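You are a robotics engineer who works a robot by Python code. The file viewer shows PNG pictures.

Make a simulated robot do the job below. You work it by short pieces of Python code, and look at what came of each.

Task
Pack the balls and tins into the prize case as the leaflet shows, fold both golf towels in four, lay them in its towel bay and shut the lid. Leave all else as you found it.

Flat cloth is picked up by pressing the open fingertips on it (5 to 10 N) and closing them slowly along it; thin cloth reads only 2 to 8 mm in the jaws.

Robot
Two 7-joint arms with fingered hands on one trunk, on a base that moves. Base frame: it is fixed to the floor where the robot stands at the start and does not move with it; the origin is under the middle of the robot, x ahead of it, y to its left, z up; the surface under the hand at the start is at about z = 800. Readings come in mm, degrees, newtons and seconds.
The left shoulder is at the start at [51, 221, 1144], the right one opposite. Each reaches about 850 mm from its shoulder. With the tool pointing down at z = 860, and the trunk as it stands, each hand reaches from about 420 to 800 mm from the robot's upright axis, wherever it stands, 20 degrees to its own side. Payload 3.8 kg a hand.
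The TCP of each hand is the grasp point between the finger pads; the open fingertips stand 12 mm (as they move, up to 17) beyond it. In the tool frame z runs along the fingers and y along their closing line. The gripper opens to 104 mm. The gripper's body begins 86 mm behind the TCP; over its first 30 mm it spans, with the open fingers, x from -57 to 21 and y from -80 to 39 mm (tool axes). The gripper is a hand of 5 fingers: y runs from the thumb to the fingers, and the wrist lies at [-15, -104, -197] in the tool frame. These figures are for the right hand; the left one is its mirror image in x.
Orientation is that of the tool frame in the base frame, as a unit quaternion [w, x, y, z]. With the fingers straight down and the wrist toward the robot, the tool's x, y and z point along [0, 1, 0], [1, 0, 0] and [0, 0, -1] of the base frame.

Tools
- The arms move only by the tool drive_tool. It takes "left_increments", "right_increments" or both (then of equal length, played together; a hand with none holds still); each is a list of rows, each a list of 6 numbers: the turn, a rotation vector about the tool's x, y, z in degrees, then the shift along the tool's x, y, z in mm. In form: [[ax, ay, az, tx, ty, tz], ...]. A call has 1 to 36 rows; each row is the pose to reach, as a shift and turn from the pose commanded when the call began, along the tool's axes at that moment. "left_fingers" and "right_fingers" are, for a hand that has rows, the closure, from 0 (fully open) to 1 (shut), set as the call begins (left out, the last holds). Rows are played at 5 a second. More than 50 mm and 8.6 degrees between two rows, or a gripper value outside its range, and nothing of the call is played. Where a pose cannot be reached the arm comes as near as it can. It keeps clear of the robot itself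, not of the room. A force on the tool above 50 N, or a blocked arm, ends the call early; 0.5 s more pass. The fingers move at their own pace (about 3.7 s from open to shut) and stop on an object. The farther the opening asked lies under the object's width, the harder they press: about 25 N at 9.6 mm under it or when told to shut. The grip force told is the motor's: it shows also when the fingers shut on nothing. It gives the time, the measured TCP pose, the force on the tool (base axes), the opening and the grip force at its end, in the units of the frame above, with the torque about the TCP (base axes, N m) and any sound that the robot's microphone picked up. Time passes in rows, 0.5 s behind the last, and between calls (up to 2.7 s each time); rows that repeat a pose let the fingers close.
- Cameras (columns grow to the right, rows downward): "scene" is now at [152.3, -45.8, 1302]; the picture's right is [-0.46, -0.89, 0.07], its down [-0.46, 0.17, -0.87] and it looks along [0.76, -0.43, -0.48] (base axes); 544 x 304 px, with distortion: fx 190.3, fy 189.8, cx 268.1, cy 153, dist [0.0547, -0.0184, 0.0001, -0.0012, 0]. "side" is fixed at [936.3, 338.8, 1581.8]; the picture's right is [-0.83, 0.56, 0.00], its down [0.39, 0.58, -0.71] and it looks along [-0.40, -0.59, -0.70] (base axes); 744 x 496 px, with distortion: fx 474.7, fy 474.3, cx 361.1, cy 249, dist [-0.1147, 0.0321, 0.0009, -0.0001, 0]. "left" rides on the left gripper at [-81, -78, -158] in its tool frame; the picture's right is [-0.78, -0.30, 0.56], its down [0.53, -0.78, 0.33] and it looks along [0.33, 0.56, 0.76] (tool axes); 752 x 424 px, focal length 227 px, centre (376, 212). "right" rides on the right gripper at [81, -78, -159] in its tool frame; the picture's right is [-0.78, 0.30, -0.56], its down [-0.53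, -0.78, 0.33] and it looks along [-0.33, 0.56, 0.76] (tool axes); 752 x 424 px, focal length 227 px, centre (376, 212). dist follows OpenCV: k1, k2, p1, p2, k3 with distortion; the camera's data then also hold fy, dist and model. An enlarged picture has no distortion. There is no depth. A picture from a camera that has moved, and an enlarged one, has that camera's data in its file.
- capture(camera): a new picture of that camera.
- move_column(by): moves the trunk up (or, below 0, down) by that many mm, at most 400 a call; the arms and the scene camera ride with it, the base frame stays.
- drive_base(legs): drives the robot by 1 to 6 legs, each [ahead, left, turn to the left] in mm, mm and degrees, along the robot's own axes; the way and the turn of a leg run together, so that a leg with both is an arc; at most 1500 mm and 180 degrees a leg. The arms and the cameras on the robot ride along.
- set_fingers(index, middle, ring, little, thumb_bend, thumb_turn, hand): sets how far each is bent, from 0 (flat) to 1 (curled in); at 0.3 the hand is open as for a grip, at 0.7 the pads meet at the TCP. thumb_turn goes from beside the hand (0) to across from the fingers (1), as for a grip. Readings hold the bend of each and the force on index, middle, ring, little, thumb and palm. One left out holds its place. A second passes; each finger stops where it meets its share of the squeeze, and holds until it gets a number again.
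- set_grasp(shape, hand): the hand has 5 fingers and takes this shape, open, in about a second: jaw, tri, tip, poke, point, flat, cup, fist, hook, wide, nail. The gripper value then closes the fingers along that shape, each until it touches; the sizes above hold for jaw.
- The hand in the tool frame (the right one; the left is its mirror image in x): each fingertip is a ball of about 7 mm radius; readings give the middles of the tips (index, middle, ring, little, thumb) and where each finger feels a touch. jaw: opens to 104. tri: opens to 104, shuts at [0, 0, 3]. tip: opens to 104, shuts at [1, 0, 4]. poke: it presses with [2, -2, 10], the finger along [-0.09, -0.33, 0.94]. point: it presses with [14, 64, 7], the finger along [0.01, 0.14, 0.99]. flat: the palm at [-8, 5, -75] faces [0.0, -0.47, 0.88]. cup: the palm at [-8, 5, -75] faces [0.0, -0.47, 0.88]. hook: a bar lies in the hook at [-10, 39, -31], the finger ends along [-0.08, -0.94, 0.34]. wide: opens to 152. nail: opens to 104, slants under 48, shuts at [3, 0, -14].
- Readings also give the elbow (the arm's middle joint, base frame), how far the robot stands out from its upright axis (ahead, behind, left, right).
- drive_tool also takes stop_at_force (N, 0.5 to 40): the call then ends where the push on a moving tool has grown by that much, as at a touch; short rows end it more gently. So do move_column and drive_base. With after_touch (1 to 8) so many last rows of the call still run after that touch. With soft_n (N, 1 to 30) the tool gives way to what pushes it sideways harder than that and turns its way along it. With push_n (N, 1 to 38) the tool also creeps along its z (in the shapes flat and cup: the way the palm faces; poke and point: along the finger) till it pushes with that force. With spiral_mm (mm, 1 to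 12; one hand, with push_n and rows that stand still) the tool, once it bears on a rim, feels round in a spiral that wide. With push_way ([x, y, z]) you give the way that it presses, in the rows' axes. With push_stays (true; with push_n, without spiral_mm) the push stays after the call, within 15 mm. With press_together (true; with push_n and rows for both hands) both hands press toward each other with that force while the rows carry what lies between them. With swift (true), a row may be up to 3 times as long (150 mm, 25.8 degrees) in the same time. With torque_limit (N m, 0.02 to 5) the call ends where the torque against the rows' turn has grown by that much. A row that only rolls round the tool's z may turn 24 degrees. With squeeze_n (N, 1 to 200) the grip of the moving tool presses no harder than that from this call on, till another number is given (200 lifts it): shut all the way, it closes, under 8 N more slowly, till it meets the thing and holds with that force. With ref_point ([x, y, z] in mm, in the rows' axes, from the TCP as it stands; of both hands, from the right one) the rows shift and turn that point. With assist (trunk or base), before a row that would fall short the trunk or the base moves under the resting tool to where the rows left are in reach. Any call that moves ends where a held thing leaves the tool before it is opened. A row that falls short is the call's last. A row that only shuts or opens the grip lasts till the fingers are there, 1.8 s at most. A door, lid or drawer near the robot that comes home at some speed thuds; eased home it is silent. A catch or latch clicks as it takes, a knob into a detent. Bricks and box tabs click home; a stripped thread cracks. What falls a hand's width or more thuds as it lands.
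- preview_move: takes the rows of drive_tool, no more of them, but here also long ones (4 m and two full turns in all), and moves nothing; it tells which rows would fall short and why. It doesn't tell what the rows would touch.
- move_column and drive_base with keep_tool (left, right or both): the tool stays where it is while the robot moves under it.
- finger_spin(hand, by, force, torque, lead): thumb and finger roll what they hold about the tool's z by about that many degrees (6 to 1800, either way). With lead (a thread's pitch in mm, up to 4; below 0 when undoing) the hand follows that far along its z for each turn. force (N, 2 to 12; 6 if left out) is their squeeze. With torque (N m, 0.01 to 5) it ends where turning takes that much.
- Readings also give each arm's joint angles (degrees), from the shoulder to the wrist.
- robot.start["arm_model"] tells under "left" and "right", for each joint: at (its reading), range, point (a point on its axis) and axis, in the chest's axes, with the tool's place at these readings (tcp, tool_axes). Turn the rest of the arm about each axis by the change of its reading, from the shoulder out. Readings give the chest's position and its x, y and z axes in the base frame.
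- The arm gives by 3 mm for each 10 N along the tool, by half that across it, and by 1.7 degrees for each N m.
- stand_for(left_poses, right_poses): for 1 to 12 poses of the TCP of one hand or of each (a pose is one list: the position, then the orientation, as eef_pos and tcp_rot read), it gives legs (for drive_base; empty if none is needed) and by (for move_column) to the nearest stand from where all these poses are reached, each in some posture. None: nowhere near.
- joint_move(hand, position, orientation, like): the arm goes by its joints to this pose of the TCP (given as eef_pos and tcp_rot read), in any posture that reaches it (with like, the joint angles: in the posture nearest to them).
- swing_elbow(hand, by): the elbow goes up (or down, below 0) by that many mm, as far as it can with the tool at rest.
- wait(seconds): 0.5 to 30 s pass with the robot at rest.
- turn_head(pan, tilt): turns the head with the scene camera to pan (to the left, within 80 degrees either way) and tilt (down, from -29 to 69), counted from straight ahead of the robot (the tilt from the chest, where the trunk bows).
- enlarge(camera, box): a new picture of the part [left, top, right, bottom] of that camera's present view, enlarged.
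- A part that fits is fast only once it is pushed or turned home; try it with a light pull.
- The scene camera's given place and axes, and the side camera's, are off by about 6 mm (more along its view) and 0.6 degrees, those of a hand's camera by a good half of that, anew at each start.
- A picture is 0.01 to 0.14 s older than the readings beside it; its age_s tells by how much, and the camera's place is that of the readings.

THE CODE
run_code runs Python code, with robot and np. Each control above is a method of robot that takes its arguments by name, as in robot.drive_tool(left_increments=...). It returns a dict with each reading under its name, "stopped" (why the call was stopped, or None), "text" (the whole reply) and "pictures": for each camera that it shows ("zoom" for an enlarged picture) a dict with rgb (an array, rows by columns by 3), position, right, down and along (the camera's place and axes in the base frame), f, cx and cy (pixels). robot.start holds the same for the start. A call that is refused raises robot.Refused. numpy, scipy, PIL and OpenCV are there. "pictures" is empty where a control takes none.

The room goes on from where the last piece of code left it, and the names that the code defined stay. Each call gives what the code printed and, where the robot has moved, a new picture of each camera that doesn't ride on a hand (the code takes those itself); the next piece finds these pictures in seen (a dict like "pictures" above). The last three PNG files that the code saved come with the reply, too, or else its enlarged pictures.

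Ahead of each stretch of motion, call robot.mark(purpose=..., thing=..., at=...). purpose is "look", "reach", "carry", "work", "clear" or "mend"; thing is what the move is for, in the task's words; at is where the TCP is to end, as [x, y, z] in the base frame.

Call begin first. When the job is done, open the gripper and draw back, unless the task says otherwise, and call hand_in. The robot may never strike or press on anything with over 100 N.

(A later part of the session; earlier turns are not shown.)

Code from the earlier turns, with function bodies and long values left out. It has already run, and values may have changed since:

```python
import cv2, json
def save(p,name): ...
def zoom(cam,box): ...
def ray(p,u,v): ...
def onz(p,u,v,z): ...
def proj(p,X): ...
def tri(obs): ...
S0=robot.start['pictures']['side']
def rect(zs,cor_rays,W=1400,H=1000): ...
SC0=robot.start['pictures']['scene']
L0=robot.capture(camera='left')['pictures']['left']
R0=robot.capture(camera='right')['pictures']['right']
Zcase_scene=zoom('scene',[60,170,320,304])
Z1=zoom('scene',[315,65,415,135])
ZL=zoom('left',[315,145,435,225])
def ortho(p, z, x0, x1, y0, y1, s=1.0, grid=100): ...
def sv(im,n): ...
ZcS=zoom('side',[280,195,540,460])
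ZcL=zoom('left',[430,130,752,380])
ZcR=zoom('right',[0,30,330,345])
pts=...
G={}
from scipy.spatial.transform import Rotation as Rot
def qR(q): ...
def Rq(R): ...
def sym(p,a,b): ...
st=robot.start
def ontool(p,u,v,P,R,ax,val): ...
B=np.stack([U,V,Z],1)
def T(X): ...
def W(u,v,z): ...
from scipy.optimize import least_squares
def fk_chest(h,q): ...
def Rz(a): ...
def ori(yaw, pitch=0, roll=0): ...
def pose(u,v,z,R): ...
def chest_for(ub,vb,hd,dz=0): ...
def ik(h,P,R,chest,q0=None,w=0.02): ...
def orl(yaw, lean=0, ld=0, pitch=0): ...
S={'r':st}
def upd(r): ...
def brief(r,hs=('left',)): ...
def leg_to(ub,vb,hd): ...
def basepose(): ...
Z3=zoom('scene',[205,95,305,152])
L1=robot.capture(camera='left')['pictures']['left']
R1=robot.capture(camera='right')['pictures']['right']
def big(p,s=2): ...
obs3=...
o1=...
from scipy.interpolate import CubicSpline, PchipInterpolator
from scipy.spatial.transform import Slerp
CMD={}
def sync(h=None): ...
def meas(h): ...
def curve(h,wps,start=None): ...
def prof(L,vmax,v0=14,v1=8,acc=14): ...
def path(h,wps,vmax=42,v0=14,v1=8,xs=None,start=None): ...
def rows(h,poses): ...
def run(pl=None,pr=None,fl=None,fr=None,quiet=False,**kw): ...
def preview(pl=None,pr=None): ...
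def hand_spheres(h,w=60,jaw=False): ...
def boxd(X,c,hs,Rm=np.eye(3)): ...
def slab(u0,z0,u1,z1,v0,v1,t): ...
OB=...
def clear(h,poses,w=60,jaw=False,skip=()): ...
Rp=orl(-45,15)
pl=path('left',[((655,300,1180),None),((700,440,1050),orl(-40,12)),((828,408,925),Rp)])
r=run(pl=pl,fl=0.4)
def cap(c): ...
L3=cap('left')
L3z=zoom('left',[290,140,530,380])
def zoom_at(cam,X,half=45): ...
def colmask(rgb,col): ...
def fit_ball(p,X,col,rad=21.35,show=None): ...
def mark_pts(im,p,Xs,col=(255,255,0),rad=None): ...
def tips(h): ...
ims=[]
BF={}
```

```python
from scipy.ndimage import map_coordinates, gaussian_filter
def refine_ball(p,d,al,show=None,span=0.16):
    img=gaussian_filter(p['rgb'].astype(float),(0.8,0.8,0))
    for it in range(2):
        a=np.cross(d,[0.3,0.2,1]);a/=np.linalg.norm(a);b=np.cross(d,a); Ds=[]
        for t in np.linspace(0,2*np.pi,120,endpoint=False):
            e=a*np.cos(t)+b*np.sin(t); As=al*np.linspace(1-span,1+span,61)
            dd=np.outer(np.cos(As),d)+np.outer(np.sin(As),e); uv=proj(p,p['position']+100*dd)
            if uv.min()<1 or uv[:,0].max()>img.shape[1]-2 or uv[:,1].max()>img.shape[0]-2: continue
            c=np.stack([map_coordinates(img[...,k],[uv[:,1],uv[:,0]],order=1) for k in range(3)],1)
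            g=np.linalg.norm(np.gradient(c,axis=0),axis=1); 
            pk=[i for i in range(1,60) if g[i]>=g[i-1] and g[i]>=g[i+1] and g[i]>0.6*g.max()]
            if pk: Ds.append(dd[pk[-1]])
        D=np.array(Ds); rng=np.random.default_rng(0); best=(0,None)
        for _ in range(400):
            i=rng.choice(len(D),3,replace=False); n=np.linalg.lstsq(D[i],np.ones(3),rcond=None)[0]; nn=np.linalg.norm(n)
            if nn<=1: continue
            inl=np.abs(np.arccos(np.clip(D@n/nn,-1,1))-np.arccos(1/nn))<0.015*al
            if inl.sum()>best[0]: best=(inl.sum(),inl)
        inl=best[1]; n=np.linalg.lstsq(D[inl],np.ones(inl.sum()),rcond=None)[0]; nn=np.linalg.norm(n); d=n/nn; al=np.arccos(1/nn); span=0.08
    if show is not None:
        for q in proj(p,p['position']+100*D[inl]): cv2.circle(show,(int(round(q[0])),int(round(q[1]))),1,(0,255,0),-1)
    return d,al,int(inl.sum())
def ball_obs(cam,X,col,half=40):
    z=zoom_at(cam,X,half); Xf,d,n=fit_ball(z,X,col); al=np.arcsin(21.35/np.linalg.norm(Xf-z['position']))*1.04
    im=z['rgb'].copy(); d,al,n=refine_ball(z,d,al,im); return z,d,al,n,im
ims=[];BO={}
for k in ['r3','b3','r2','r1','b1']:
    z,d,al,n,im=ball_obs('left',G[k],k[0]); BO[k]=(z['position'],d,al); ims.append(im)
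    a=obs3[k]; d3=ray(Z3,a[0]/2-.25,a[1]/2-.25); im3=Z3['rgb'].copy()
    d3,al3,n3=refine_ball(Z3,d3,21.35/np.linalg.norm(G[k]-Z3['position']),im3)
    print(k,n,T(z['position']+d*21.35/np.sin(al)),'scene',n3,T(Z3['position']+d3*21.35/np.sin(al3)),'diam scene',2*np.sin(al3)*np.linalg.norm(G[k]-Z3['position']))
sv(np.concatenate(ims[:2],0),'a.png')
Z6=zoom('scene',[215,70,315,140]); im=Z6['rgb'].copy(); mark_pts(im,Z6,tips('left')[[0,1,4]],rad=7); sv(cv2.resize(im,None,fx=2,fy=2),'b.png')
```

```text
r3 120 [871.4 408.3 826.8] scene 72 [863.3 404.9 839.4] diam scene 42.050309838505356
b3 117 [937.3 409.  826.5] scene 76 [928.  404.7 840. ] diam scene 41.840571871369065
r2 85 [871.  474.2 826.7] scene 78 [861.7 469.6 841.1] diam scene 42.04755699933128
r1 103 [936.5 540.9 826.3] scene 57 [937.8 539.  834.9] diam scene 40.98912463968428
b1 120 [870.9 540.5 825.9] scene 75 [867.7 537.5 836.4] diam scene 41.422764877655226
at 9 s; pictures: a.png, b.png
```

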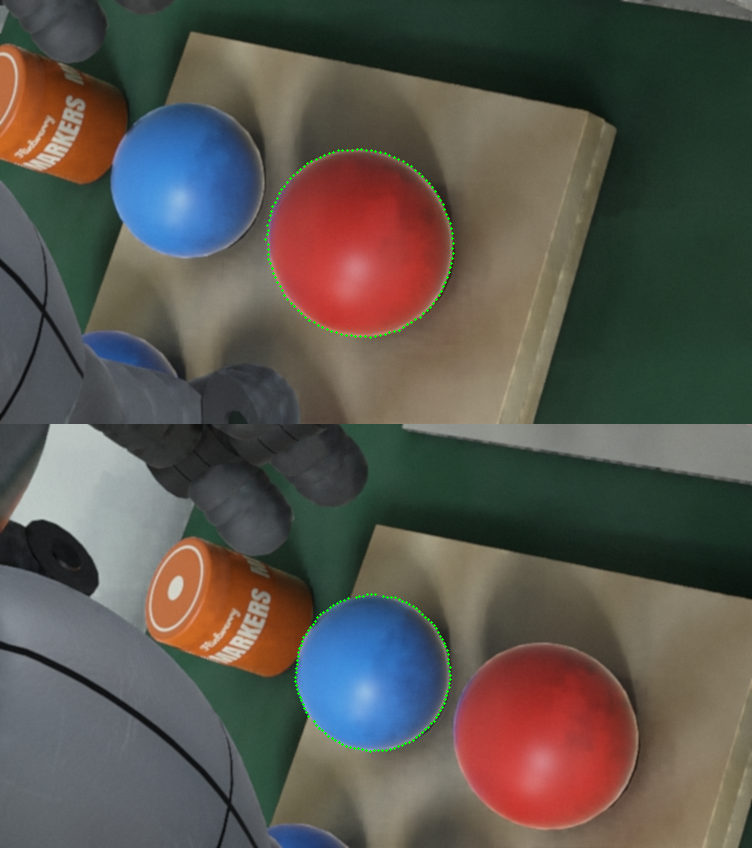

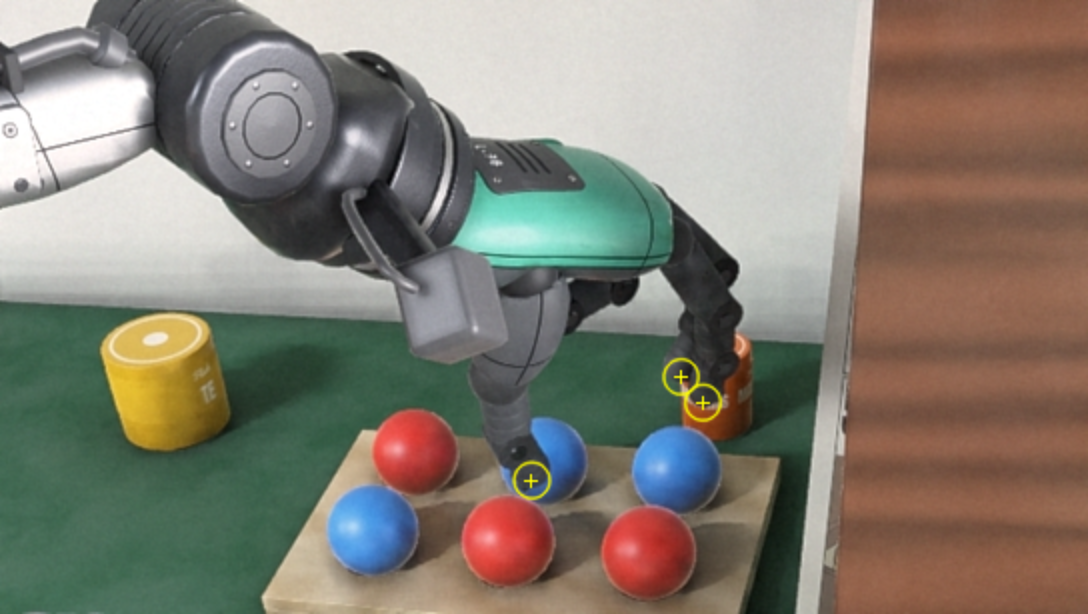

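```python
OBS=[]  # (point name, cam, view id, pic, direction, sigma_rad, angular radius or None)
def camR(p): return np.stack([p['right'],p['down'],p['along']],1)
def add(n,cam,view,p,u=None,v=None,d=None,sig=None,al=None):
    if d is None: d=ray(p,u,v)
    OBS.append((n,cam,view,p,d,sig or 1.2/p['f'],al))
vid={id(ZcS):('side','s'),id(S0):('side','s'),id(ZcL):('left','L0'),id(L0):('left','L0'),id(ZL):('left','L0'),id(ZcR):('right','R0'),id(R0):('right','R0'),id(Zcase_scene):('scene','C0'),id(SC0):('scene','C0')}
for k,o in pts.items():
    for p,u,v in o: add(k,*vid[id(p)],p,u,v,sig=(1.0 if k.startswith('h_') else 2.0)/p['f'])
for k in o1:
    add(k,'scene','C1',Z1,*o1[k][0]); add(k,'left','L0',ZL,*o1[k][1],sig=(6 if k in('b1','b3') else 1.5)/ZL['f'])
for k,a in obs3.items():
    d3=ray(Z3,a[0]/2-.25,a[1]/2-.25)
    if k[0] in 'rb':
        d3,al3,n3=refine_ball(Z3,d3,21.35/np.linalg.norm(G[k]-Z3['position'])); add(k,'scene','C2',Z3,d=d3,al=al3)
    else: add(k,'scene','C2',Z3,d=d3)
for k,(o,d,al) in BO.items(): add(k,'left','L3',L3,d=d,sig=0.0007,al=al)
zb=zoom_at('left',G['b3'],40); add('otop','left','L3',zb,175,587-424)
G['otop']=W(1000,400,860)
# L1 / R1 pockets
for k,q in {'h_bl':(540.5,269.5),'h_bm':(563,244.5),'h_br':(587.5,219),'h_ml':(579,297.5),'h_mm':(606,269.5),'h_mr':(634,241),'h_big':(653.5,332.5),'h_small':(702,284)}.items(): add(k,'left','L1',L1,*q,sig=0.8/227)
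for k,q in {'h_bl':(134,150.5),'h_bm':(178.5,161.5),'h_br':(218,172),'h_ml':(118,183),'h_mm':(166.5,192.5),'h_mr':(209.5,201.5),'h_big':(109,234),'h_small':(187.5,243)}.items(): add(k,'right','R1',R1,*q,sig=0.8/227)
# fingertips (known in the told frame of view L3)
tp=tips('left'); KN={'tI':(tp[0],'L3'),'tM':(tp[1],'L3'),'tT':(tp[4],'L3')}
add('tI','left','L3',zb,333,468-424,sig=3/zb['f']); add('tM','left','L3',zb,253,513-424,sig=3/zb['f'])
z2=zoom_at('left',G['r2'],40); add('tT','left','L3',z2,352,120,sig=3/z2['f'])
add('tT','scene','C2',Z6,531/2,466/2,sig=2/Z6['f']); add('tI','scene','C2',Z6,707/2,384/2,sig=2/Z6['f'])
def bundle(verbose=True):
    names=sorted({o[0] for o in OBS if o[0] not in KN}); cams=['left','right','scene','side']; views=sorted({o[2] for o in OBS})
    vpos={o[2]:o[3]['position'] for o in OBS}
    n0=3*len(names); n1=n0+24
    x0=np.concatenate([np.concatenate([G[k] for k in names]),np.zeros(24+6*len(views)),[21.35]])
    cs=np.array([[3.5]*3+[.35]*3]*2+[[5,5,8]+[.6]*3]*2,float)*0.8
    vs=np.array([[2.2]*3+[.25]*3 if v[0] in 'LR' else ([1]*3+[.1]*3 if v[0]=='C' else [.01]*6) for v in views])
    def unpack(x): return dict(zip(names,x[:n0].reshape(-1,3))),dict(zip(cams,x[n0:n1].reshape(4,6))),dict(zip(views,x[n1:-1].reshape(-1,6))),x[-1]
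    def f(x):
        Pn,Cm,Vw,rad=unpack(x); res=[]
        for n,cam,view,p,d,sig,al in OBS:
            Rc=camR(p); e=Cm[cam]; w=Vw[view]
            o=p['position']+Rc@e[:3]+w[:3]; rv=np.radians(Rc@e[3:]+w[3:]); dd=d+np.cross(rv,d)
            if n in KN:
                X,kv=KN[n]; X=X+Vw[kv][:3]+np.cross(np.radians(Vw[kv][3:]),X-vpos[kv])
            else: X=Pn[n]
            c=X-o; L=np.linalg.norm(c); res+=list(np.cross(c/L,dd)/sig)
            if al is not None: res.append((np.arcsin(rad/L)-al)/(0.0004))
        res+=list((x[n0:n1].reshape(4,6)/cs).ravel())+list((x[n1:-1].reshape(-1,6)/vs).ravel())
        return np.array(res)
    s=least_squares(f,x0,loss='soft_l1',max_nfev=12); Pn,Cm,Vw,rad=unpack(s.x)
    if verbose:
        print('rms',np.sqrt(np.mean(s.fun**2)),'diam',2*rad)
        with np.printoptions(precision=2):
            for c in Cm: print(c,Cm[c])
            for v in Vw: print(v,Vw[v])
        for k in Pn: print(k,T(Pn[k]))
    return Pn,Cm,Vw,rad
Pn,Cm,Vw,rad=bundle()
```

```text
rms 2.534832210596857 diam 41.33441349391757
left [ 0.09 -0.13 -0.18  0.17  0.1  -0.02]
right [ 0.02  0.    0.02  0.    0.26 -0.03]
scene [-0.01  0.01  0.01 -0.07 -0.01 -0.06]
side [ 0.01 -0.    0.    0.01  0.19 -0.05]
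C0 [ 0.01  0.02 -0.01  0.09  0.01  0.06]
C1 [ 0.01  0.01  0.02  0.04 -0.13  0.04]
C2 [-0.01 -0.02 -0.02 -0.05  0.09 -0.07]
L0 [-0.01  0.01  0.01  0.12 -0.02  0.15]
L1 [-0.    0.03 -0.    0.24  0.01 -0.02]
L3 [-0.19 -0.07  0.08 -0.3   0.18 -0.22]
R0 [ 0.02 -0.01  0.   -0.11 -0.18 -0.05]
R1 [-0.01 -0.01 -0.01 -0.04  0.1  -0.01]
s [ 0.   -0.   -0.    0.    0.04 -0.02]
T [571.2 257.8 816.8]
b1 [849.1 527.4 847.8]
b2 [913.1 463.5 848.3]
b3 [913.9 400.5 847.3]
botFL [421.6 304.6 808.6]
h_big [489.8   4.4 828.7]
h_bl [647.7  23.7 828.8]
h_bm [647.7 -41.8 827.9]
h_br [ 648.7 -108.1  827.2]
h_ml [578.   23.2 828.9]
h_mm [578.2 -42.4 828.5]
h_mr [ 578.7 -108.   827.9]
h_small [490.9 -95.4 828.4]
lidTL [ 788.8  309.4 1159. ]
lidTR [ 791.4 -162.1 1160.8]
otop [1000.  400.  860.]
r1 [910.2 525.8 850.6]
r2 [851.5 464.8 845.5]
r3 [853.3 401.2 844.3]
rimBL [702.1 304.5 883.2]
rimBR [ 704.4 -161.3  875.6]
rimFL [420.7 303.3 879.9]
rimFR [ 420.7 -162.3  874.7]
ytop [958.  677.4 875.4]
at 9 s; pictures: 068_zoom.png, 070_zoom.png
```

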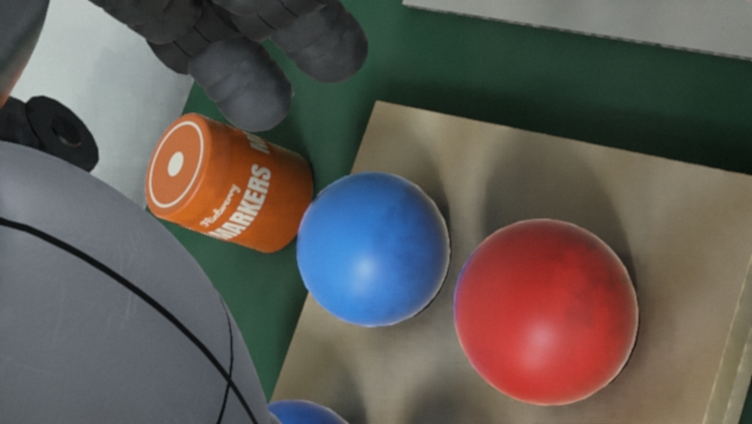

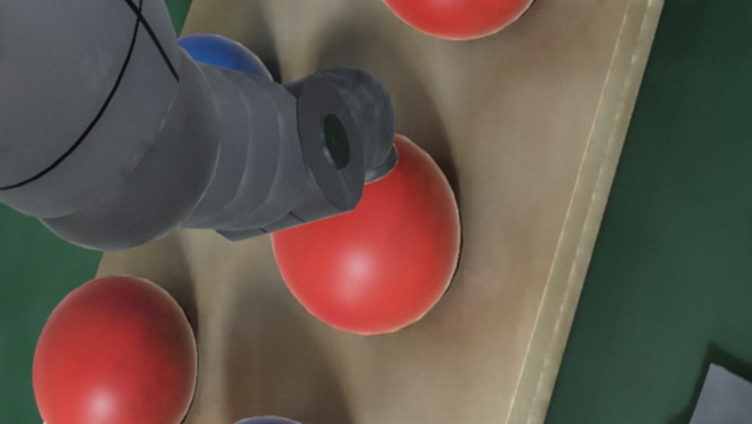

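```python
_ls=least_squares
def least_squares(f,x0,loss=None,max_nfev=None,**kw):
    if loss is None: return _ls(f,x0,max_nfev=max_nfev,**kw)
    x=x0.copy()
    for it in range(6):
        r0=f(x); J=np.stack([(f(x+1e-3*e)-r0)/1e-3 for e in np.eye(len(x))],1)
        w=np.ones_like(r0) if it<2 else 1/np.sqrt(np.sqrt(1+(r0/1.5)**2))
        x=x-np.linalg.lstsq(J*w[:,None],r0*w,rcond=None)[0]
    class O: pass
    o=O(); o.x=x; o.fun=f(x); return o
Pn,Cm,Vw,rad=bundle()
```

```text
rms 0.26193136646927395 diam 42.97561182475124
left [ 0.51 -0.8  -2.59  0.22  0.06  0.28]
right [ 0.4   0.54  2.64 -0.1   0.21 -0.02]
scene [-0.45 -0.17  3.36 -0.39  0.04 -0.18]
side [-0.1  -1.1  -0.25  0.01  0.21 -0.02]
C0 [ 0.03  0.01  0.28 -0.01 -0.02  0.  ]
C1 [ 0.08 -0.04 -0.05 -0.    0.   -0.02]
C2 [-0.05  0.13 -0.26 -0.01  0.04  0.03]
L0 [-0.14 -0.16  0.51  0.05 -0.2  -0.03]
L1 [ 0.3   0.19  0.01  0.02 -0.03  0.01]
L3 [-0.69  0.34  0.41  0.05  0.05 -0.01]
R0 [ 0.69 -0.42 -0.63 -0.07 -0.05 -0.05]
R1 [-0.33 -0.26 -0.42 -0.04  0.08 -0.03]
s [-0. -0.  0.  0.  0. -0.]
T [572.9 256.  814.8]
b1 [869.8 540.2 826.7]
b2 [935.7 473.7 827.3]
b3 [935.7 407.5 827. ]
botFL [418.5 303.4 807.8]
h_big [489.4   2.6 826.9]
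h_bl [647.5  21.1 826.8]
h_bm [647.5 -44.  826.6]
h_br [ 647.9 -110.1  826.5]
h_ml [578.   21.2 826.7]
h_mm [577.9 -44.4 827.2]
h_mr [ 577.8 -110.1  826.7]
h_small [490.4 -97.3 827. ]
lidTL [ 788.3  308.5 1155.5]
lidTR [ 789.5 -163.1 1159.7]
otop [1021.3  403.9  846. ]
r1 [935.5 540.  827.4]
r2 [869.5 473.4 827.3]
r3 [869.6 407.2 827.3]
rimBL [704.1 302.1 880. ]
rimBR [ 703.3 -163.1  874.4]
rimFL [419.7 302.9 879.4]
rimFR [ 420.2 -163.3  874.5]
ytop [989.6 700.4 850.5]
at 9 s; pictures: none, as the robot has not moved
```

```python
def fix(p,cam):
    e=Cm[cam]; Rc=camR(p); q=dict(p); Rn=Rot.from_rotvec(np.radians(Rc@e[3:])).as_matrix()@Rc
    q['position']=p['position']+Rc@e[:3]; q['right'],q['down'],q['along']=Rn[:,0],Rn[:,1],Rn[:,2]; return q
def fcap(c): return fix(cap(c),c)
def fzoom(c,box): return fix(zoom(c,box),c)
def fzoom_at(c,X,half=40): return fix(zoom_at(c,X,half),c)
G.update(Pn)
fZ3=fix(Z3,'scene'); fL3z=fix(L3z,'left')
for n,a,b in [('trayFRtop',(879,516),(471,184)),('trayBRtop',(936,294),(328,153)),('towelcorner',(582,568),(471,362)),('leafletBL',(944,604),(526,151))]:
    X,e=tri([(fZ3,a[0]/2,a[1]/2),(fL3z,*b)]); print(n,T(X),e)
def orthoT(p,z,u0,u1,v0,v1,s=1.0,grid=50):
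    q=dict(p)
    for k in ['position','right','down','along']: q[k]=T(p[k])
    return ortho(q,z,u0,u1,v0,v1,s,grid)
zz=fzoom('right',[20,90,270,290])
a=orthoT(zz,827,420,720,-180,80,2.5); b=orthoT(fix(ZcS,'side'),827,420,720,-180,80,2.5)
sv(np.concatenate([a,b],1),'a.png')
```

```text
trayFRtop [823.7 362.6 817.1] [2.7, 2.7]
trayBRtop [977.5 363.4 812. ] [0.3, 0.3]
towelcorner [799.2 464.4 803. ] [0.2, 0.2]
leafletBL [801.4 334.  801.1] [0.1, 0.1]
at 9 s; pictures: a.png
```

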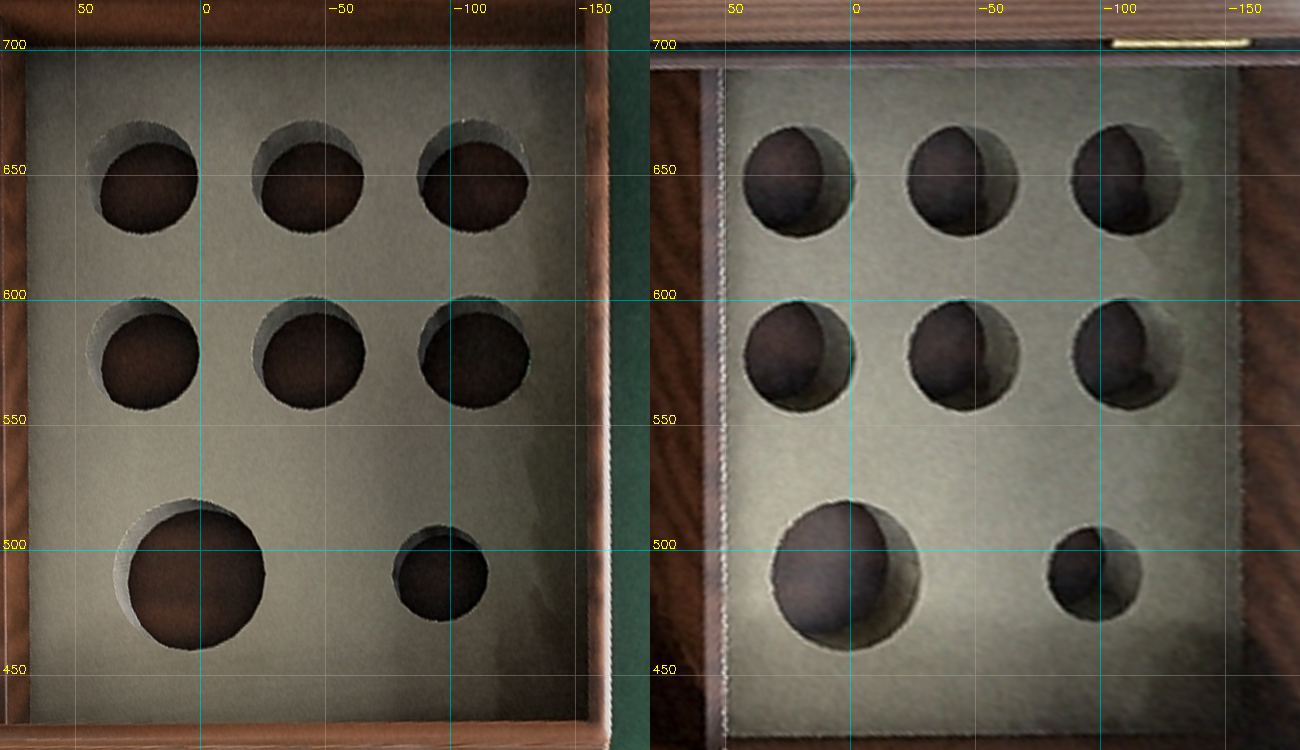

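```python
OB['table']=([747,475,782],[372,681,18]); OB['wallB']=([706,70,839],[5,233,39]); OB['wallR']=([565,-161,839],[146,4,39]); OB['lid']=slab(712,880,792,1158,-165,308,12)
BALL={k:T(Pn[k]-Vw['L3'][:3]) for k in ['r1','r2','r3','b1','b2','b3']}
def grasp_pt(c,R,up=2.5,tz=3.5):
    return tuple(np.array(c)+np.array([0,0,up])-tz*(B.T@R)[:,2])
Rg=orl(-45,10); g=grasp_pt(BALL['r3'],Rg); print(g)
pl=path('left',[((g[0]-6,g[1],g[2]+42),Rg),(g,Rg)],vmax=30,v1=6); print(len(pl),clear('left',pl,62))
robot.mark(purpose='reach',thing='red ball',at=list(W(*g)))
r=run(pl=pl)
z=fzoom_at('left',W(*BALL['r3']),70); im=z['rgb'].copy(); mark_pts(im,z,[W(*BALL['r3'])],rad=21.35); mark_pts(im,z,tips('left')[[0,1,4]],rad=7); sv(im,'a.png')
z=fzoom_at('scene',W(*BALL['r3']),22); sv(big(z),'b.png')
```

```text
(np.float64(869.7282113673818), np.float64(407.0821516472543), np.float64(832.8004292469195))
5 {'leaflet': (29.6, 1, 8), 'table': (17.1, 4, 14)}
t 10.4 stopped None base [193.8, 212.0, -38.5] chest [201.8, 199.9, 1149.9]
left uvz [869.1 406.5 833.4] F [-0.3  0.4  0.2] w 62.3 gf 0.0 ff [0.1, 0.0, 0.0, 0.0, 0.0, 0.0] q [77.6, 61.9, -81.5, 69.6, 95.5, -33.8, -25.8]
   left joints allow a turn about the tool's z of : [40.0, 0.0]
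at 10 s; pictures: scene, side, a.png, b.png
```

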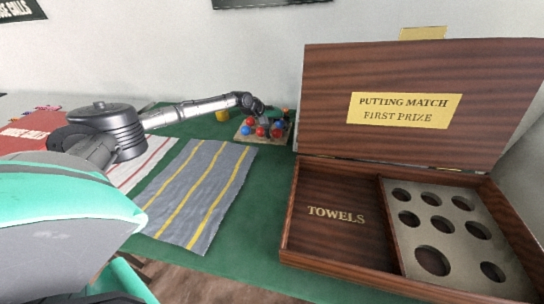

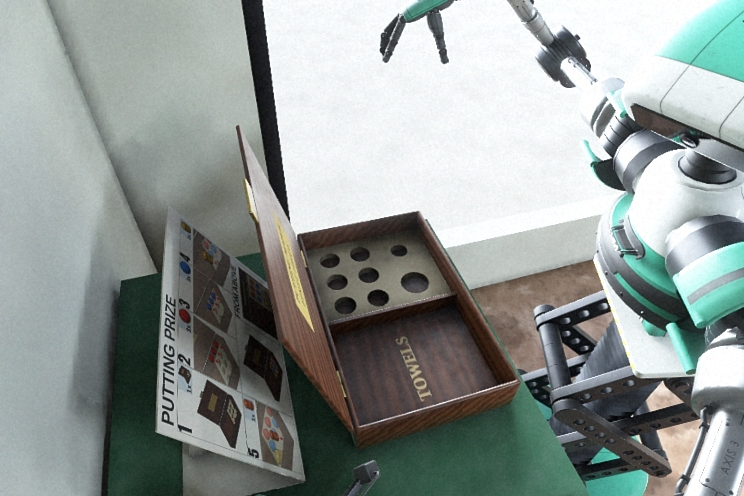

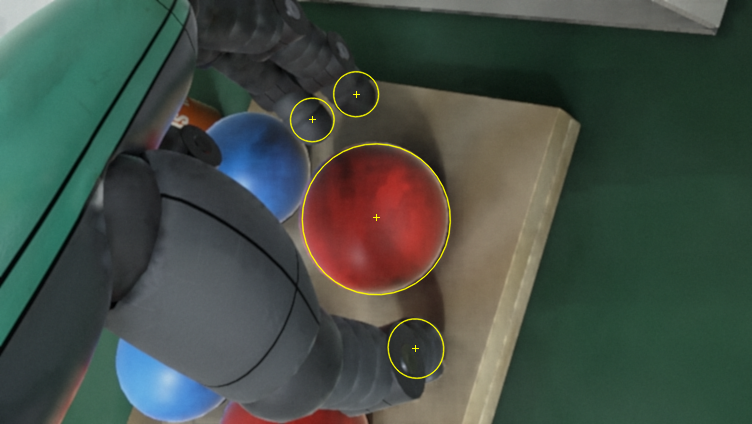

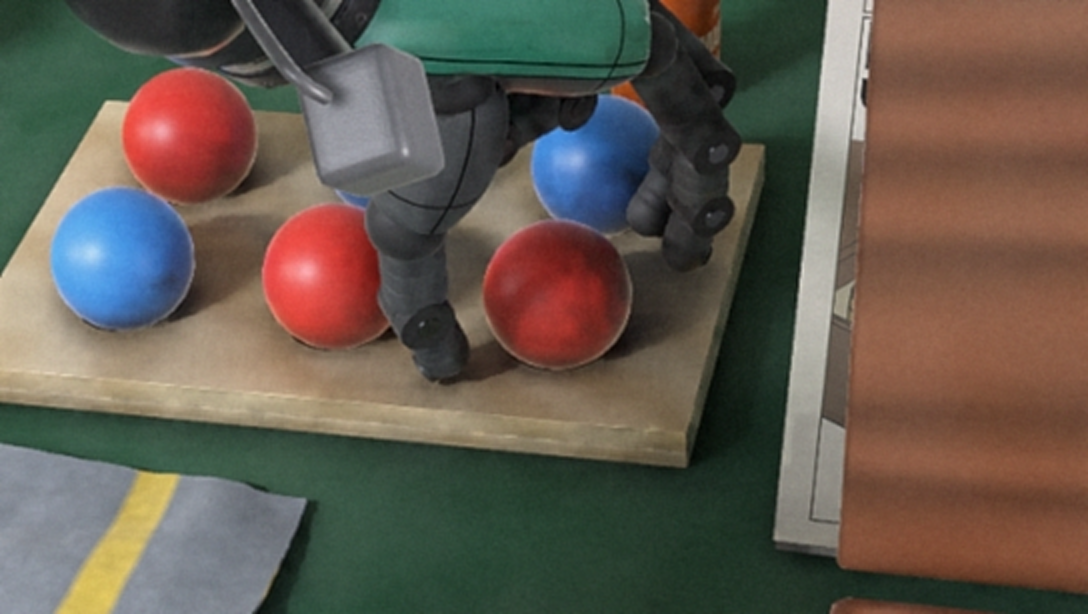

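```python
robot.mark(purpose='reach',thing='red ball',at=list(W(*g)))
r=run(pl=[CMD['left']],fl=0.75,squeeze_n=10); print(r['left_fingertips'])
def ball_in_tool(col):
    P,R=meas('left'); X=P+R@np.array([0,0,5.])
    z=fzoom_at('left',X,50); im=z['rgb'].copy()
    d=X-z['position']; L=np.linalg.norm(d); 
    _,d,n=fit_ball(z,X,col); d,al,n=refine_ball(z,d,np.arcsin(21.4/L),im)
    Xb=z['position']+d*21.45/np.sin(al); return R.T@(Xb-P),n,im
bt,n,im=ball_in_tool('r'); print(bt,n); sv(im,'a.png')
PK={k:T(Pn['h_'+k]) for k in ['bl','bm','br','ml','mm','mr','big','small']}
Rpl=ori(-45,0)
def carry_path(g,pk,zend=880,R0=None,Rend=None,bt=np.zeros(3)):
    Rend=Rpl if Rend is None else Rend
    e=np.array([pk[0],pk[1],zend])-B.T@Rend@bt*np.array([1,1,0])
    return path('left',[((g[0]-10,g[1]+3,g[2]+52),R0),((700,max(425,g[1]-40),935),orl(-45,5)),((610,250,945),Rend),((e[0]-12,e[1]+45,925),Rend),(tuple(e),Rend)],vmax=46)
pl=carry_path(g,PK['br'],bt=bt); print(len(pl),clear('left',pl,44)); preview(pl)
```

```text
t 11.9 stopped None base [193.8, 212.0, -38.5] chest [201.7, 199.9, 1149.9]
left uvz [869.1 406.3 833.1] F [-0.   0.1  0.1] w 36.0 gf 10.0 ff [4.6, 4.4, 0.0, 0.1, 9.3, 0.1] q [77.6, 61.9, -81.5, 69.6, 95.5, -33.7, -25.7]
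   left_mean force : [-0.08, 0.23, 0.33]
   left_touch : [[-7.2, 19.7, 3.6], [7.4, 18.6, 4.2], None, None, [0.6, -21.6, 3.5]]
   right_mean force : [-0.28, -0.15, -0.28]
   left joints allow a turn about the tool's z of : [40.0, 0.0]
[[-9.0, 24.6, 3.7], [9.3, 23.7, 3.4], [24.6, -7.0, -60.2], [36.9, -7.6, -67.3], [-0.2, -27.3, 3.4]]
[0.7 0.4 5.7] 91
21 {'lid': (14.3, 20, 18), 'leaflet': (32.3, 0, 7), 'wallB': (17.3, 20, 12), 'wallR': (11.9, 20, 9)}
every row is in reach
left fingertips at the last pose, as now bent (base frame): [[585.0, -330.0, 877.0], [600.0, -320.0, 877.0], [600.0, -285.0, 941.0], [610.0, -280.0, 948.0], [569.0, -279.0, 878.0]]
at 12 s; pictures: scene, side, a.png
```

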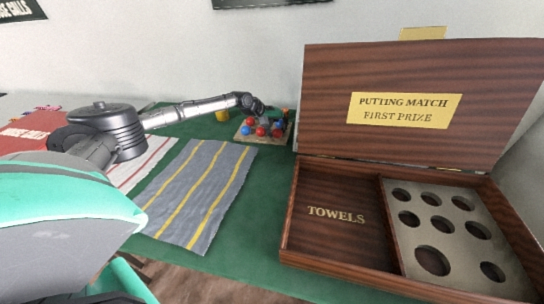

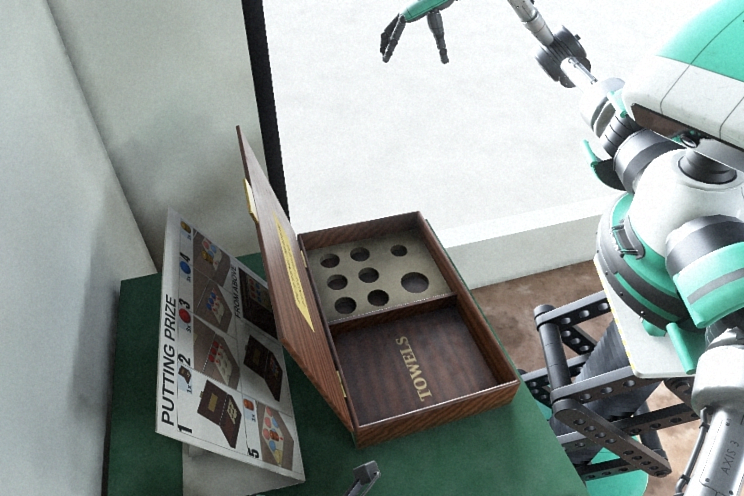

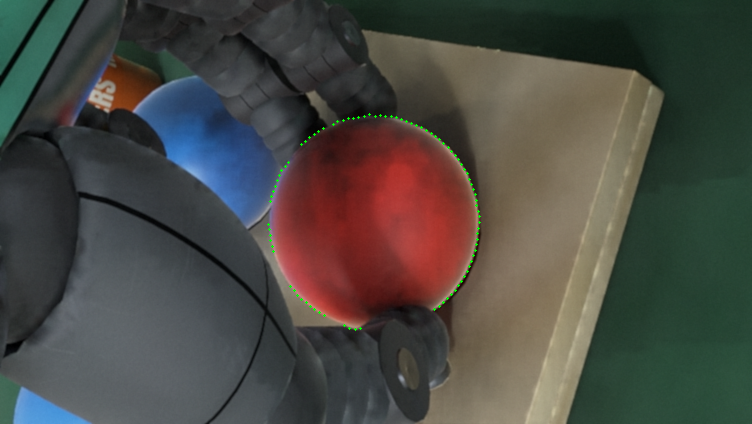

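```python
zz=fzoom('side',[235,20,435,200]); Pq=W(704.1,133.1,1230.3); Rq_=Rz(-38.6)@qR(st['left_tcp_rot'])
for n,uv,x in [('little mcp',(255,345),46),('little pip',(258,425),42),('little dip',(312,425),39),('little tip',(335,385),37),('mid pip',(177,383),10),('mid dip',(180,432),9),('mid tip',(203,458),9),('th tip',(457,455),0)]:
    print(n,ontool(zz,*uv,Pq,Rq_,0,x))
for yaw in [-45,-30,-20]:
    Rt=ori(yaw,3); c=PK['br']; e=np.array([c[0],c[1],833])-B.T@Rt@bt
    print(yaw,clear('left',[(W(*e),Rt)],50),ik('left',W(*e),Rt,chest_for(*basepose()))[:3])
```

```text
little mcp [ 46.   18.  -81.9]
little pip [ 42.   21.7 -40.4]
little dip [ 39.   -0.8 -39.6]
little tip [ 37.  -11.4 -58.8]
mid pip [ 10.   64.1 -37.8]
mid dip [  9.   66.9 -10.5]
mid tip [ 9.  58.1  3.8]
th tip [ -0.  -60.    1.6]
-45 {'lid': (6.1, 0, 18), 'wallB': (0.8, 0, 18), 'wallR': (5.4, 0, 8), 'table': (26.0, 0, 14)} (array([ 80.2,  -6.2, -81.8,  51.9,  44.1, -54.4,  42.1]), np.float64(0.04270650798035323), np.float64(16.787515066116296))
-30 {'lid': (12.6, 0, 18), 'wallB': (7.4, 0, 18), 'wallR': (10.5, 0, 8), 'table': (26.0, 0, 14)} (array([ 80.9, -10.7, -83.7,  48.6,  37.2, -61.9,  59.6]), np.float64(0.06493716753013509), np.float64(12.278301959328529))
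-20 {'lid': (15.0, 0, 11), 'wallB': (8.2, 0, 12), 'wallR': (14.8, 0, 8), 'table': (26.0, 0, 14)} (array([ 81.6, -15.3, -84.7,  43.1,  35. , -66.6,  68.7]), np.float64(0.103833582729082), np.float64(7.703583676666856))
at 12 s; pictures: 083_zoom.png
```

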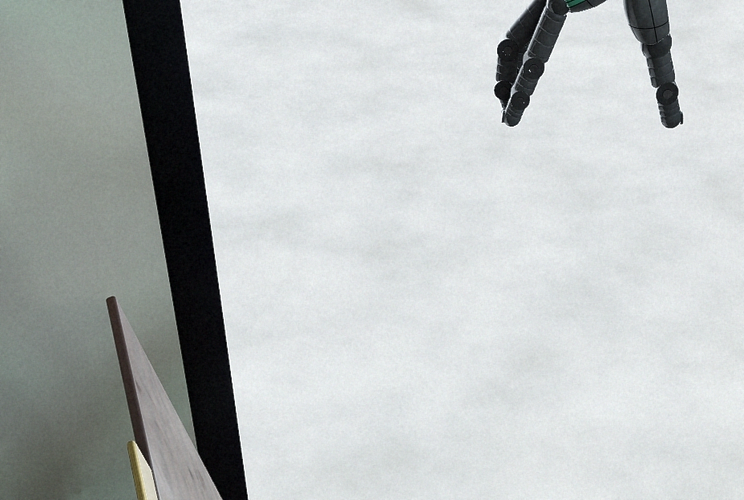

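```python
def hand_spheres(h,w=60,jaw=False):
    y=w/2+7.5
    s=[(15,-104,-197,60),(10,-70,-148,48),(0,-30,-115,32),(30,-30,-110,28),(-2,15,-90,22),(35,10,-85,22),(-81,-78,-158,32),
       (-12,32,-80,12),(-10,38+(y-32)*.4,-36,10),(-9,y+3-(y-24)*.15,-12,9),(-9,y,4,7),(9,50+(y-24)*.41,-33,10),(9,y+14-(y-24)*.15,-8,9),(9,y,4,7),
       (0,-y,3.4,7.2),(0,-y*.7-10,-18,11),(0,-y*.35-22,-49,13)]
    s+=[(28,y,0,7.5),(28,45+(y-24)*.4,-38,10),(43,y,-15,7.5),(46,20+y*.4,-48,10)] if jaw else [(27,26,-33,10),(42,22,-40,10),(25,2,-33,9),(39,-1,-40,9)]
    s=np.array(s,float)
    if h=='right': s[:,0]*=-1
    return s
for Rt in [ori(-38,13),ori(-40,16),ori(-35,16)]:
    c=PK['br']; e=np.array([c[0],c[1],839])-B.T@Rt@bt
    print(clear('left',[(W(*e),Rt)],44),ik('left',W(*e),Rt,chest_for(*basepose()))[:3])
Rt=ori(-38,14)
pl=carry_path(g,PK['br'],bt=bt,Rend=Rt,zend=885); print(len(pl),clear('left',pl,38))
robot.mark(purpose='carry',thing='red ball',at=list(W(PK['br'][0],PK['br'][1],843)))
r=run(pl=pl)
bt,n,im=ball_in_tool('r'); print(bt,n)
z=fzoom_at('left',W(*PK['bm']),110); im=z['rgb'].copy()
def ring(im,p,c,rad,col=(255,255,0)):
    t=np.linspace(0,2*np.pi,60); X=np.array([W(c[0]+rad*np.cos(a),c[1]+rad*np.sin(a),c[2]) for a in t]); cv2.polylines(im,[np.round(proj(p,X)*8).astype(np.int32)],True,col,1,cv2.LINE_AA,3)
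PR={k:22.5 for k in PK}; PR['big']=30.2; PR['small']=19
for k in PK: ring(im,z,PK[k],PR[k])
sv(im,'a.png')
z=fzoom('side',[280,190,460,330]); save(z,'b.png')
```

```text
{'lid': (11.3, 0, 11), 'wallB': (8.3, 0, 11), 'wallR': (14.0, 0, 9), 'table': (27.3, 0, 14)} (array([ 75.5,  -2.3, -81.1,  63.4,  23.5, -57.1,  60.5]), np.float64(0.026133417578280395), np.float64(20.734220965672584))
{'lid': (14.5, 0, 11), 'wallB': (10.5, 0, 12), 'wallR': (14.4, 0, 9), 'table': (25.8, 0, 14)} (array([ 73.3,  -0.4, -80.1,  66.4,  19.2, -55. ,  60.6]), np.float64(0.021422739999605624), np.float64(22.645878233936237))
{'lid': (13.1, 0, 11), 'wallB': (9.1, 0, 12), 'wallR': (15.6, 0, 9), 'table': (25.8, 0, 14)} (array([ 73.8,  -2.4, -81. ,  65. ,  16.9, -59. ,  65.9]), np.float64(0.026131089786351456), np.float64(20.646178286377562))
20 {'lid': (21.2, 19, 12), 'leaflet': (32.5, 0, 7), 'wallB': (22.7, 19, 12), 'wallR': (18.8, 19, 10)}
Traceback (most recent call last):
  File "code25", line 17, in <module>
    r=run(pl=pl)
  File "code15", line 37, in run
    r=upd(robot.drive_tool(**a,**kw)); hs=[]
          ~~~~~~~~~~~~~~~~^^^^^^^^^^
Refused: row 4 steps farther than a row can; nothing moved
at 12 s; pictures: scene, side
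```

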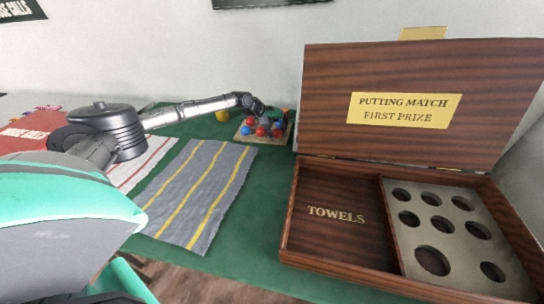

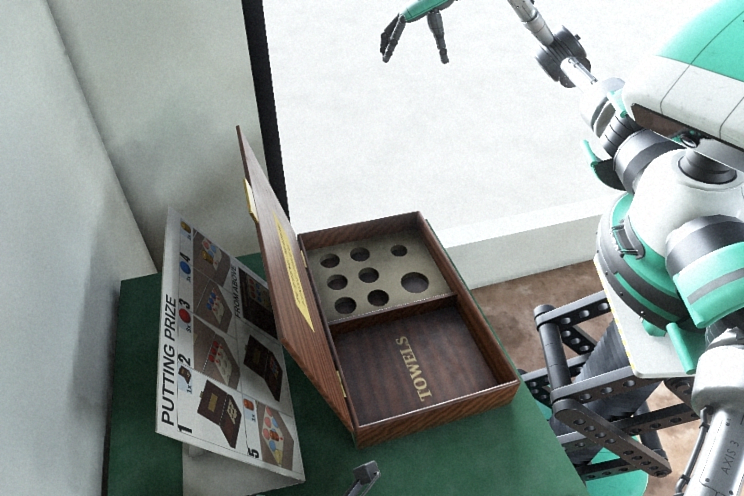

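```python
_curve=curve
def curve(h,wps,start=None):
    f,L=_curve(h,wps,start); xs=np.linspace(0,1,301); ps=[f(x) for x in xs]
    d=[max(np.linalg.norm(ps[i+1][0]-ps[i][0]),5.8*np.degrees(Rot.from_matrix(ps[i][1].T@ps[i+1][1]).magnitude()),1e-6) for i in range(300)]
    s=np.concatenate([[0],np.cumsum(d)])
    return (lambda x:f(np.interp(x*s[-1],s,xs))),s[-1]
pl=carry_path(g,PK['br'],bt=bt,Rend=Rt,zend=885); print(len(pl),clear('left',pl,38))
robot.mark(purpose='carry',thing='red ball',at=list(W(PK['br'][0],PK['br'][1],843)))
r=run(pl=pl)
bt,n,im=ball_in_tool('r'); print(bt,n)
z=fzoom_at('left',W(*PK['bm']),110); im=z['rgb'].copy()
def ring(im,p,c,rad,col=(255,255,0)):
    t=np.linspace(0,2*np.pi,60); X=np.array([W(c[0]+rad*np.cos(a),c[1]+rad*np.sin(a),c[2]) for a in t]); cv2.polylines(im,[np.round(proj(p,X)*8).astype(np.int32)],True,col,1,cv2.LINE_AA,3)
PR={k:22.5 for k in PK}; PR['big']=30.2; PR['small']=19
for k in PK: ring(im,z,PK[k],PR[k])
sv(im,'a.png')
z=fzoom('side',[280,190,460,330]); save(z,'b.png')
```

```text
21 {'lid': (21.2, 20, 12), 'leaflet': (32.0, 0, 7), 'wallB': (22.7, 20, 12), 'wallR': (18.8, 20, 10), 'table': (39.0, 0, 14)}
t 16.7 stopped None base [193.8, 212.1, -38.5] chest [201.8, 199.7, 1149.1]
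left uvz [ 644.7 -110.4  886.3] F [-0.2  0.4 -0.4] w 36.9 gf 10.0 ff [5.1, 4.5, 0.1, 0.0, 9.5, 0.1] q [84.3, 1.2, -87.2, 69.6, 31.0, -58.7, 65.3]
   left_touch : [[-7.2, 20.6, 3.3], [6.2, 20.0, 4.3], None, None, [0.3, -21.9, 3.3]]
   left joints allow a turn about the tool's z of : [80.0, -50.0]
[0.8 0.6 5.9] 97
at 17 s; pictures: scene, side, a.png, b.png
```

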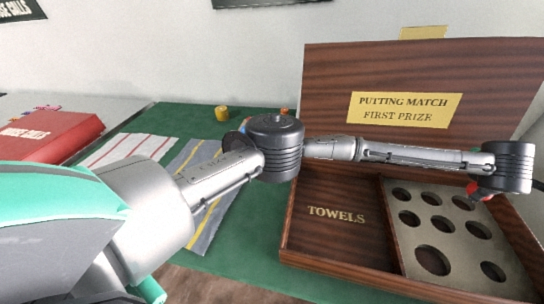

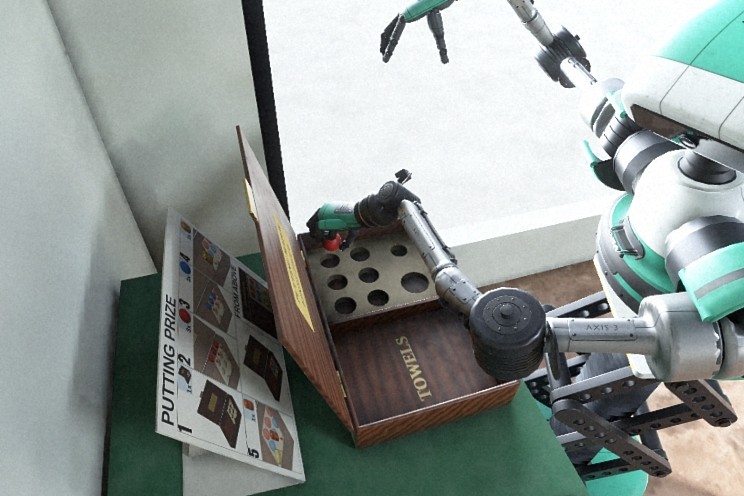

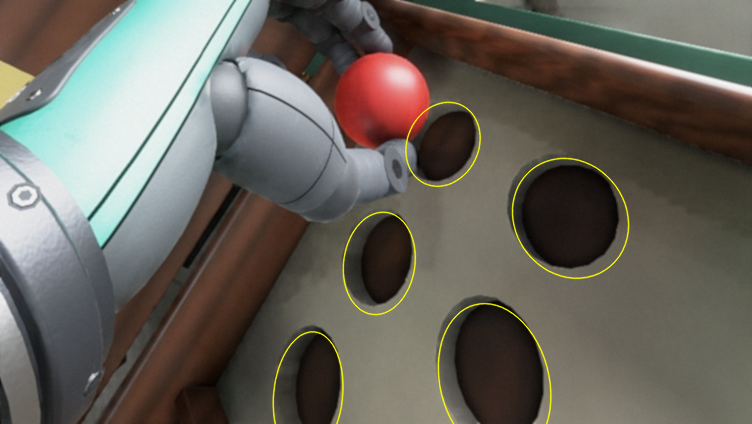

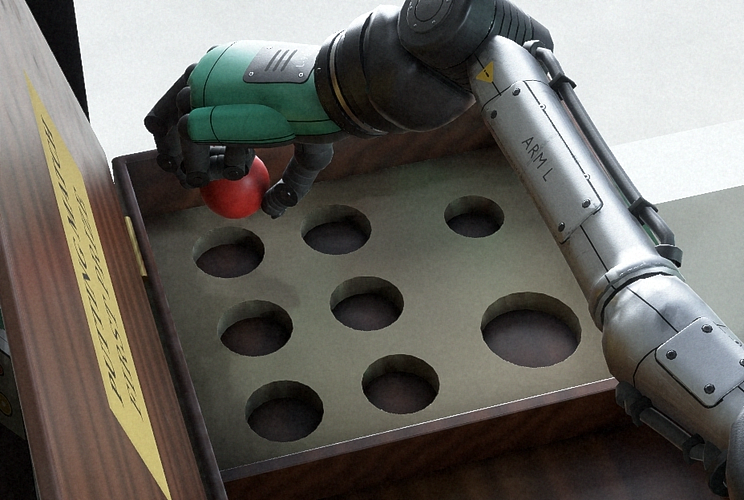

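```python
def fit_pockets(p,keys,rng=7,zr=6,zs=None):
    img=gaussian_filter(np.log(p['rgb'].astype(float).mean(2)+10),1.0)
    t=np.linspace(0,2*np.pi,72,endpoint=False); E=np.stack([np.cos(t),np.sin(t),0*t],1)
    Xi=np.concatenate([PK[k]+E*(PR[k]-0.8) for k in keys]); Xo=np.concatenate([PK[k]+E*(PR[k]+0.8) for k in keys])
    def sc(d):
        a=proj(p,(Xi+d)@B.T); b=proj(p,(Xo+d)@B.T)
        ok=(a[:,0]>2)&(a[:,1]>2)&(a[:,0]<img.shape[1]-3)&(a[:,1]<img.shape[0]-3)
        g=map_coordinates(img,[b[ok,1],b[ok,0]],order=1)-map_coordinates(img,[a[ok,1],a[ok,0]],order=1)
        return np.sum(np.tanh(np.abs(g)/0.12))
    best=max(((sc(np.array([a,b,c])),a,b,c) for a in np.arange(-rng,rng+.1,1) for b in np.arange(-rng,rng+.1,1) for c in (zs if zs is not None else np.arange(-zr,zr+.1,1.5))))
    from scipy.optimize import minimize
    if zs is not None:
        s=minimize(lambda d:-sc(np.array([d[0],d[1],best[3]])),np.array(best[1:3])+.01,method='Nelder-Mead',options={'initial_simplex':np.array(best[1:3])+np.array([[0,0],[.5,0],[0,.5]])}); return np.array([*s.x,best[3]]),-s.fun
    s=minimize(lambda d:-sc(d),np.array(best[1:])+.01,method='Nelder-Mead',options={'initial_simplex':np.array(best[1:])+np.array([[0,0,0],[.5,0,0],[0,.5,0],[0,0,.7]])})
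    return s.x,-s.fun
z=fzoom_at('left',W(*PK['mm']),150)
d,scv=fit_pockets(z,list(PK)); print(d,scv)
im=z['rgb'].copy()
for k in PK: ring(im,z,PK[k]+d,PR[k])
sv(im,'a.png')
zs_=fzoom('side',[280,190,460,330]); print('side',fit_pockets(zs_,list(PK),zs=[0]))
P,R=meas('left'); Xb=P+R@bt; im=zs_['rgb'].copy(); mark_pts(im,zs_,[Xb],rad=21.4); sv(im,'b.png'); print(T(Xb))
```

```text
[ 4.3 -0.8 -2.7] 302.09981497822696
side (array([-0.6, -0.3,  0. ]), np.float64(547.6281961131755))
[ 646.8 -111.   880.7]
at 17 s; pictures: a.png, b.png
```

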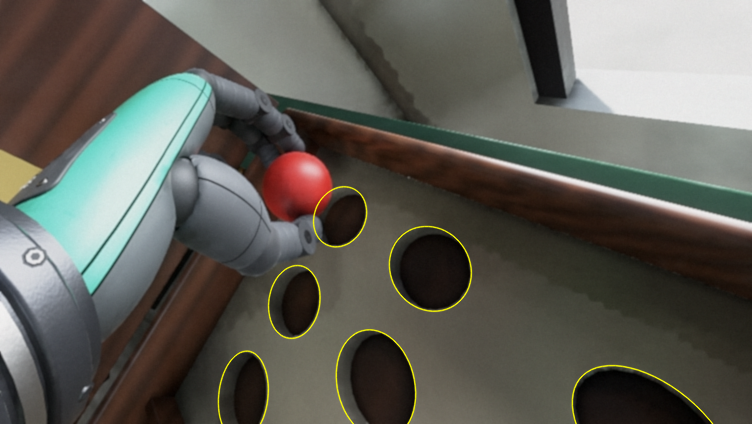

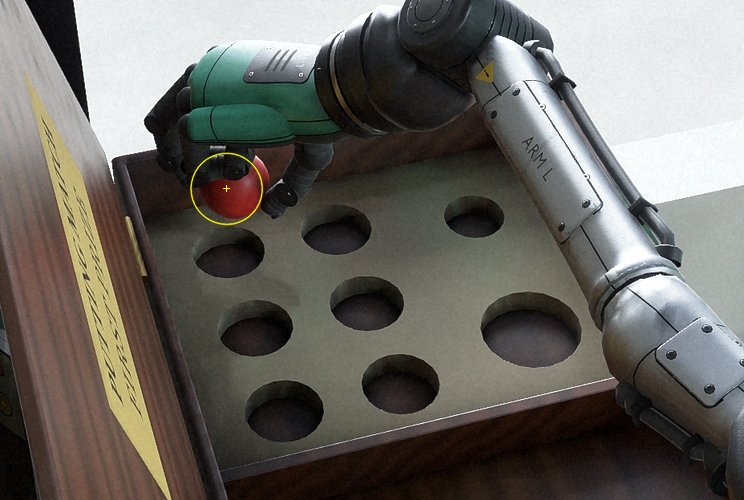

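```python
DP=d.copy()
def clo(w): return 1-w/103.8
def place_pose(k,Rt,bt,d,margin=1.3):
    c=PK[k]+d; Rt_=B.T@Rt
    tp_=np.array(S['r']['left_fingertips'])[[0,1,4]]*np.array([1,1.18,1])
    low=((tp_-bt)@Rt_.T)[:,2].min()-7.2
    zc=max(c[2]+margin-low,c[2]+5.0)
    return np.array([c[0],c[1],zc])-Rt_@bt, zc-c[2]
Rt=ori(-38,11); e,hh=place_pose('br',Rt,bt,DP); print(e,hh,clear('left',[(W(*(e-DP)),Rt)],46))
pl=path('left',[((e[0],e[1],e[2]+22),Rt),(tuple(e),Rt)],vmax=22,v0=10,v1=4)
robot.mark(purpose='carry',thing='red ball',at=list(W(*e)))
r=run(pl=pl)
if np.linalg.norm(r['left_ft_force'])<3:
    robot.mark(purpose='clear',thing='red ball',at=list(W(*e)))
    r=run(pl=[CMD['left']],fl=clo(47))
z=fzoom_at('left',W(*PK['br']),70); save(z,'a.png')
z=fzoom('side',[280,190,460,330]); save(z,'b.png')
```

```text
[ 650.3 -110.5  841.8] 12.23563888146532 {'lid': (9.6, 0, 11), 'wallB': (6.3, 0, 11), 'wallR': (12.9, 0, 8), 'table': (28.1, 0, 14)}
t 17.9 stopped None base [193.8, 212.0, -38.5] chest [201.6, 199.9, 1150.1]
left uvz [ 649.6 -111.   842.7] F [-0.1  0.4  0.9] w 36.9 gf 9.9 ff [5.2, 4.5, 0.0, 0.0, 10.5, 0.1] q [81.4, -1.8, -88.9, 61.9, 32.5, -54.6, 63.2]
   left_touch : [[-7.0, 20.8, 4.0], [6.5, 18.8, 4.2], None, None, [-2.0, -22.6, 4.7]]
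   left joints allow a turn about the tool's z of : [70.0, -40.0]
t 19.2 stopped None base [193.8, 212.0, -38.5] chest [201.6, 200.0, 1150.1]
left uvz [ 649.7 -111.3  843.1] F [0.7 0.1 2.5] w 45.6 gf 0.2 ff [0.1, 0.0, 0.0, 0.1, 2.4, 0.1] q [81.5, -1.8, -88.8, 61.7, 32.7, -54.6, 63.0]
   left_mean force : [0.32, -0.1, 1.84]
   left_touch : [None, None, None, None, [-4.3, -37.2, 11.1]]
   right_mean force : [-0.22, 0.08, -0.17]
   left joints allow a turn about the tool's z of : [70.0, -40.0]
at 19 s; pictures: scene, side, a.png, b.png
```

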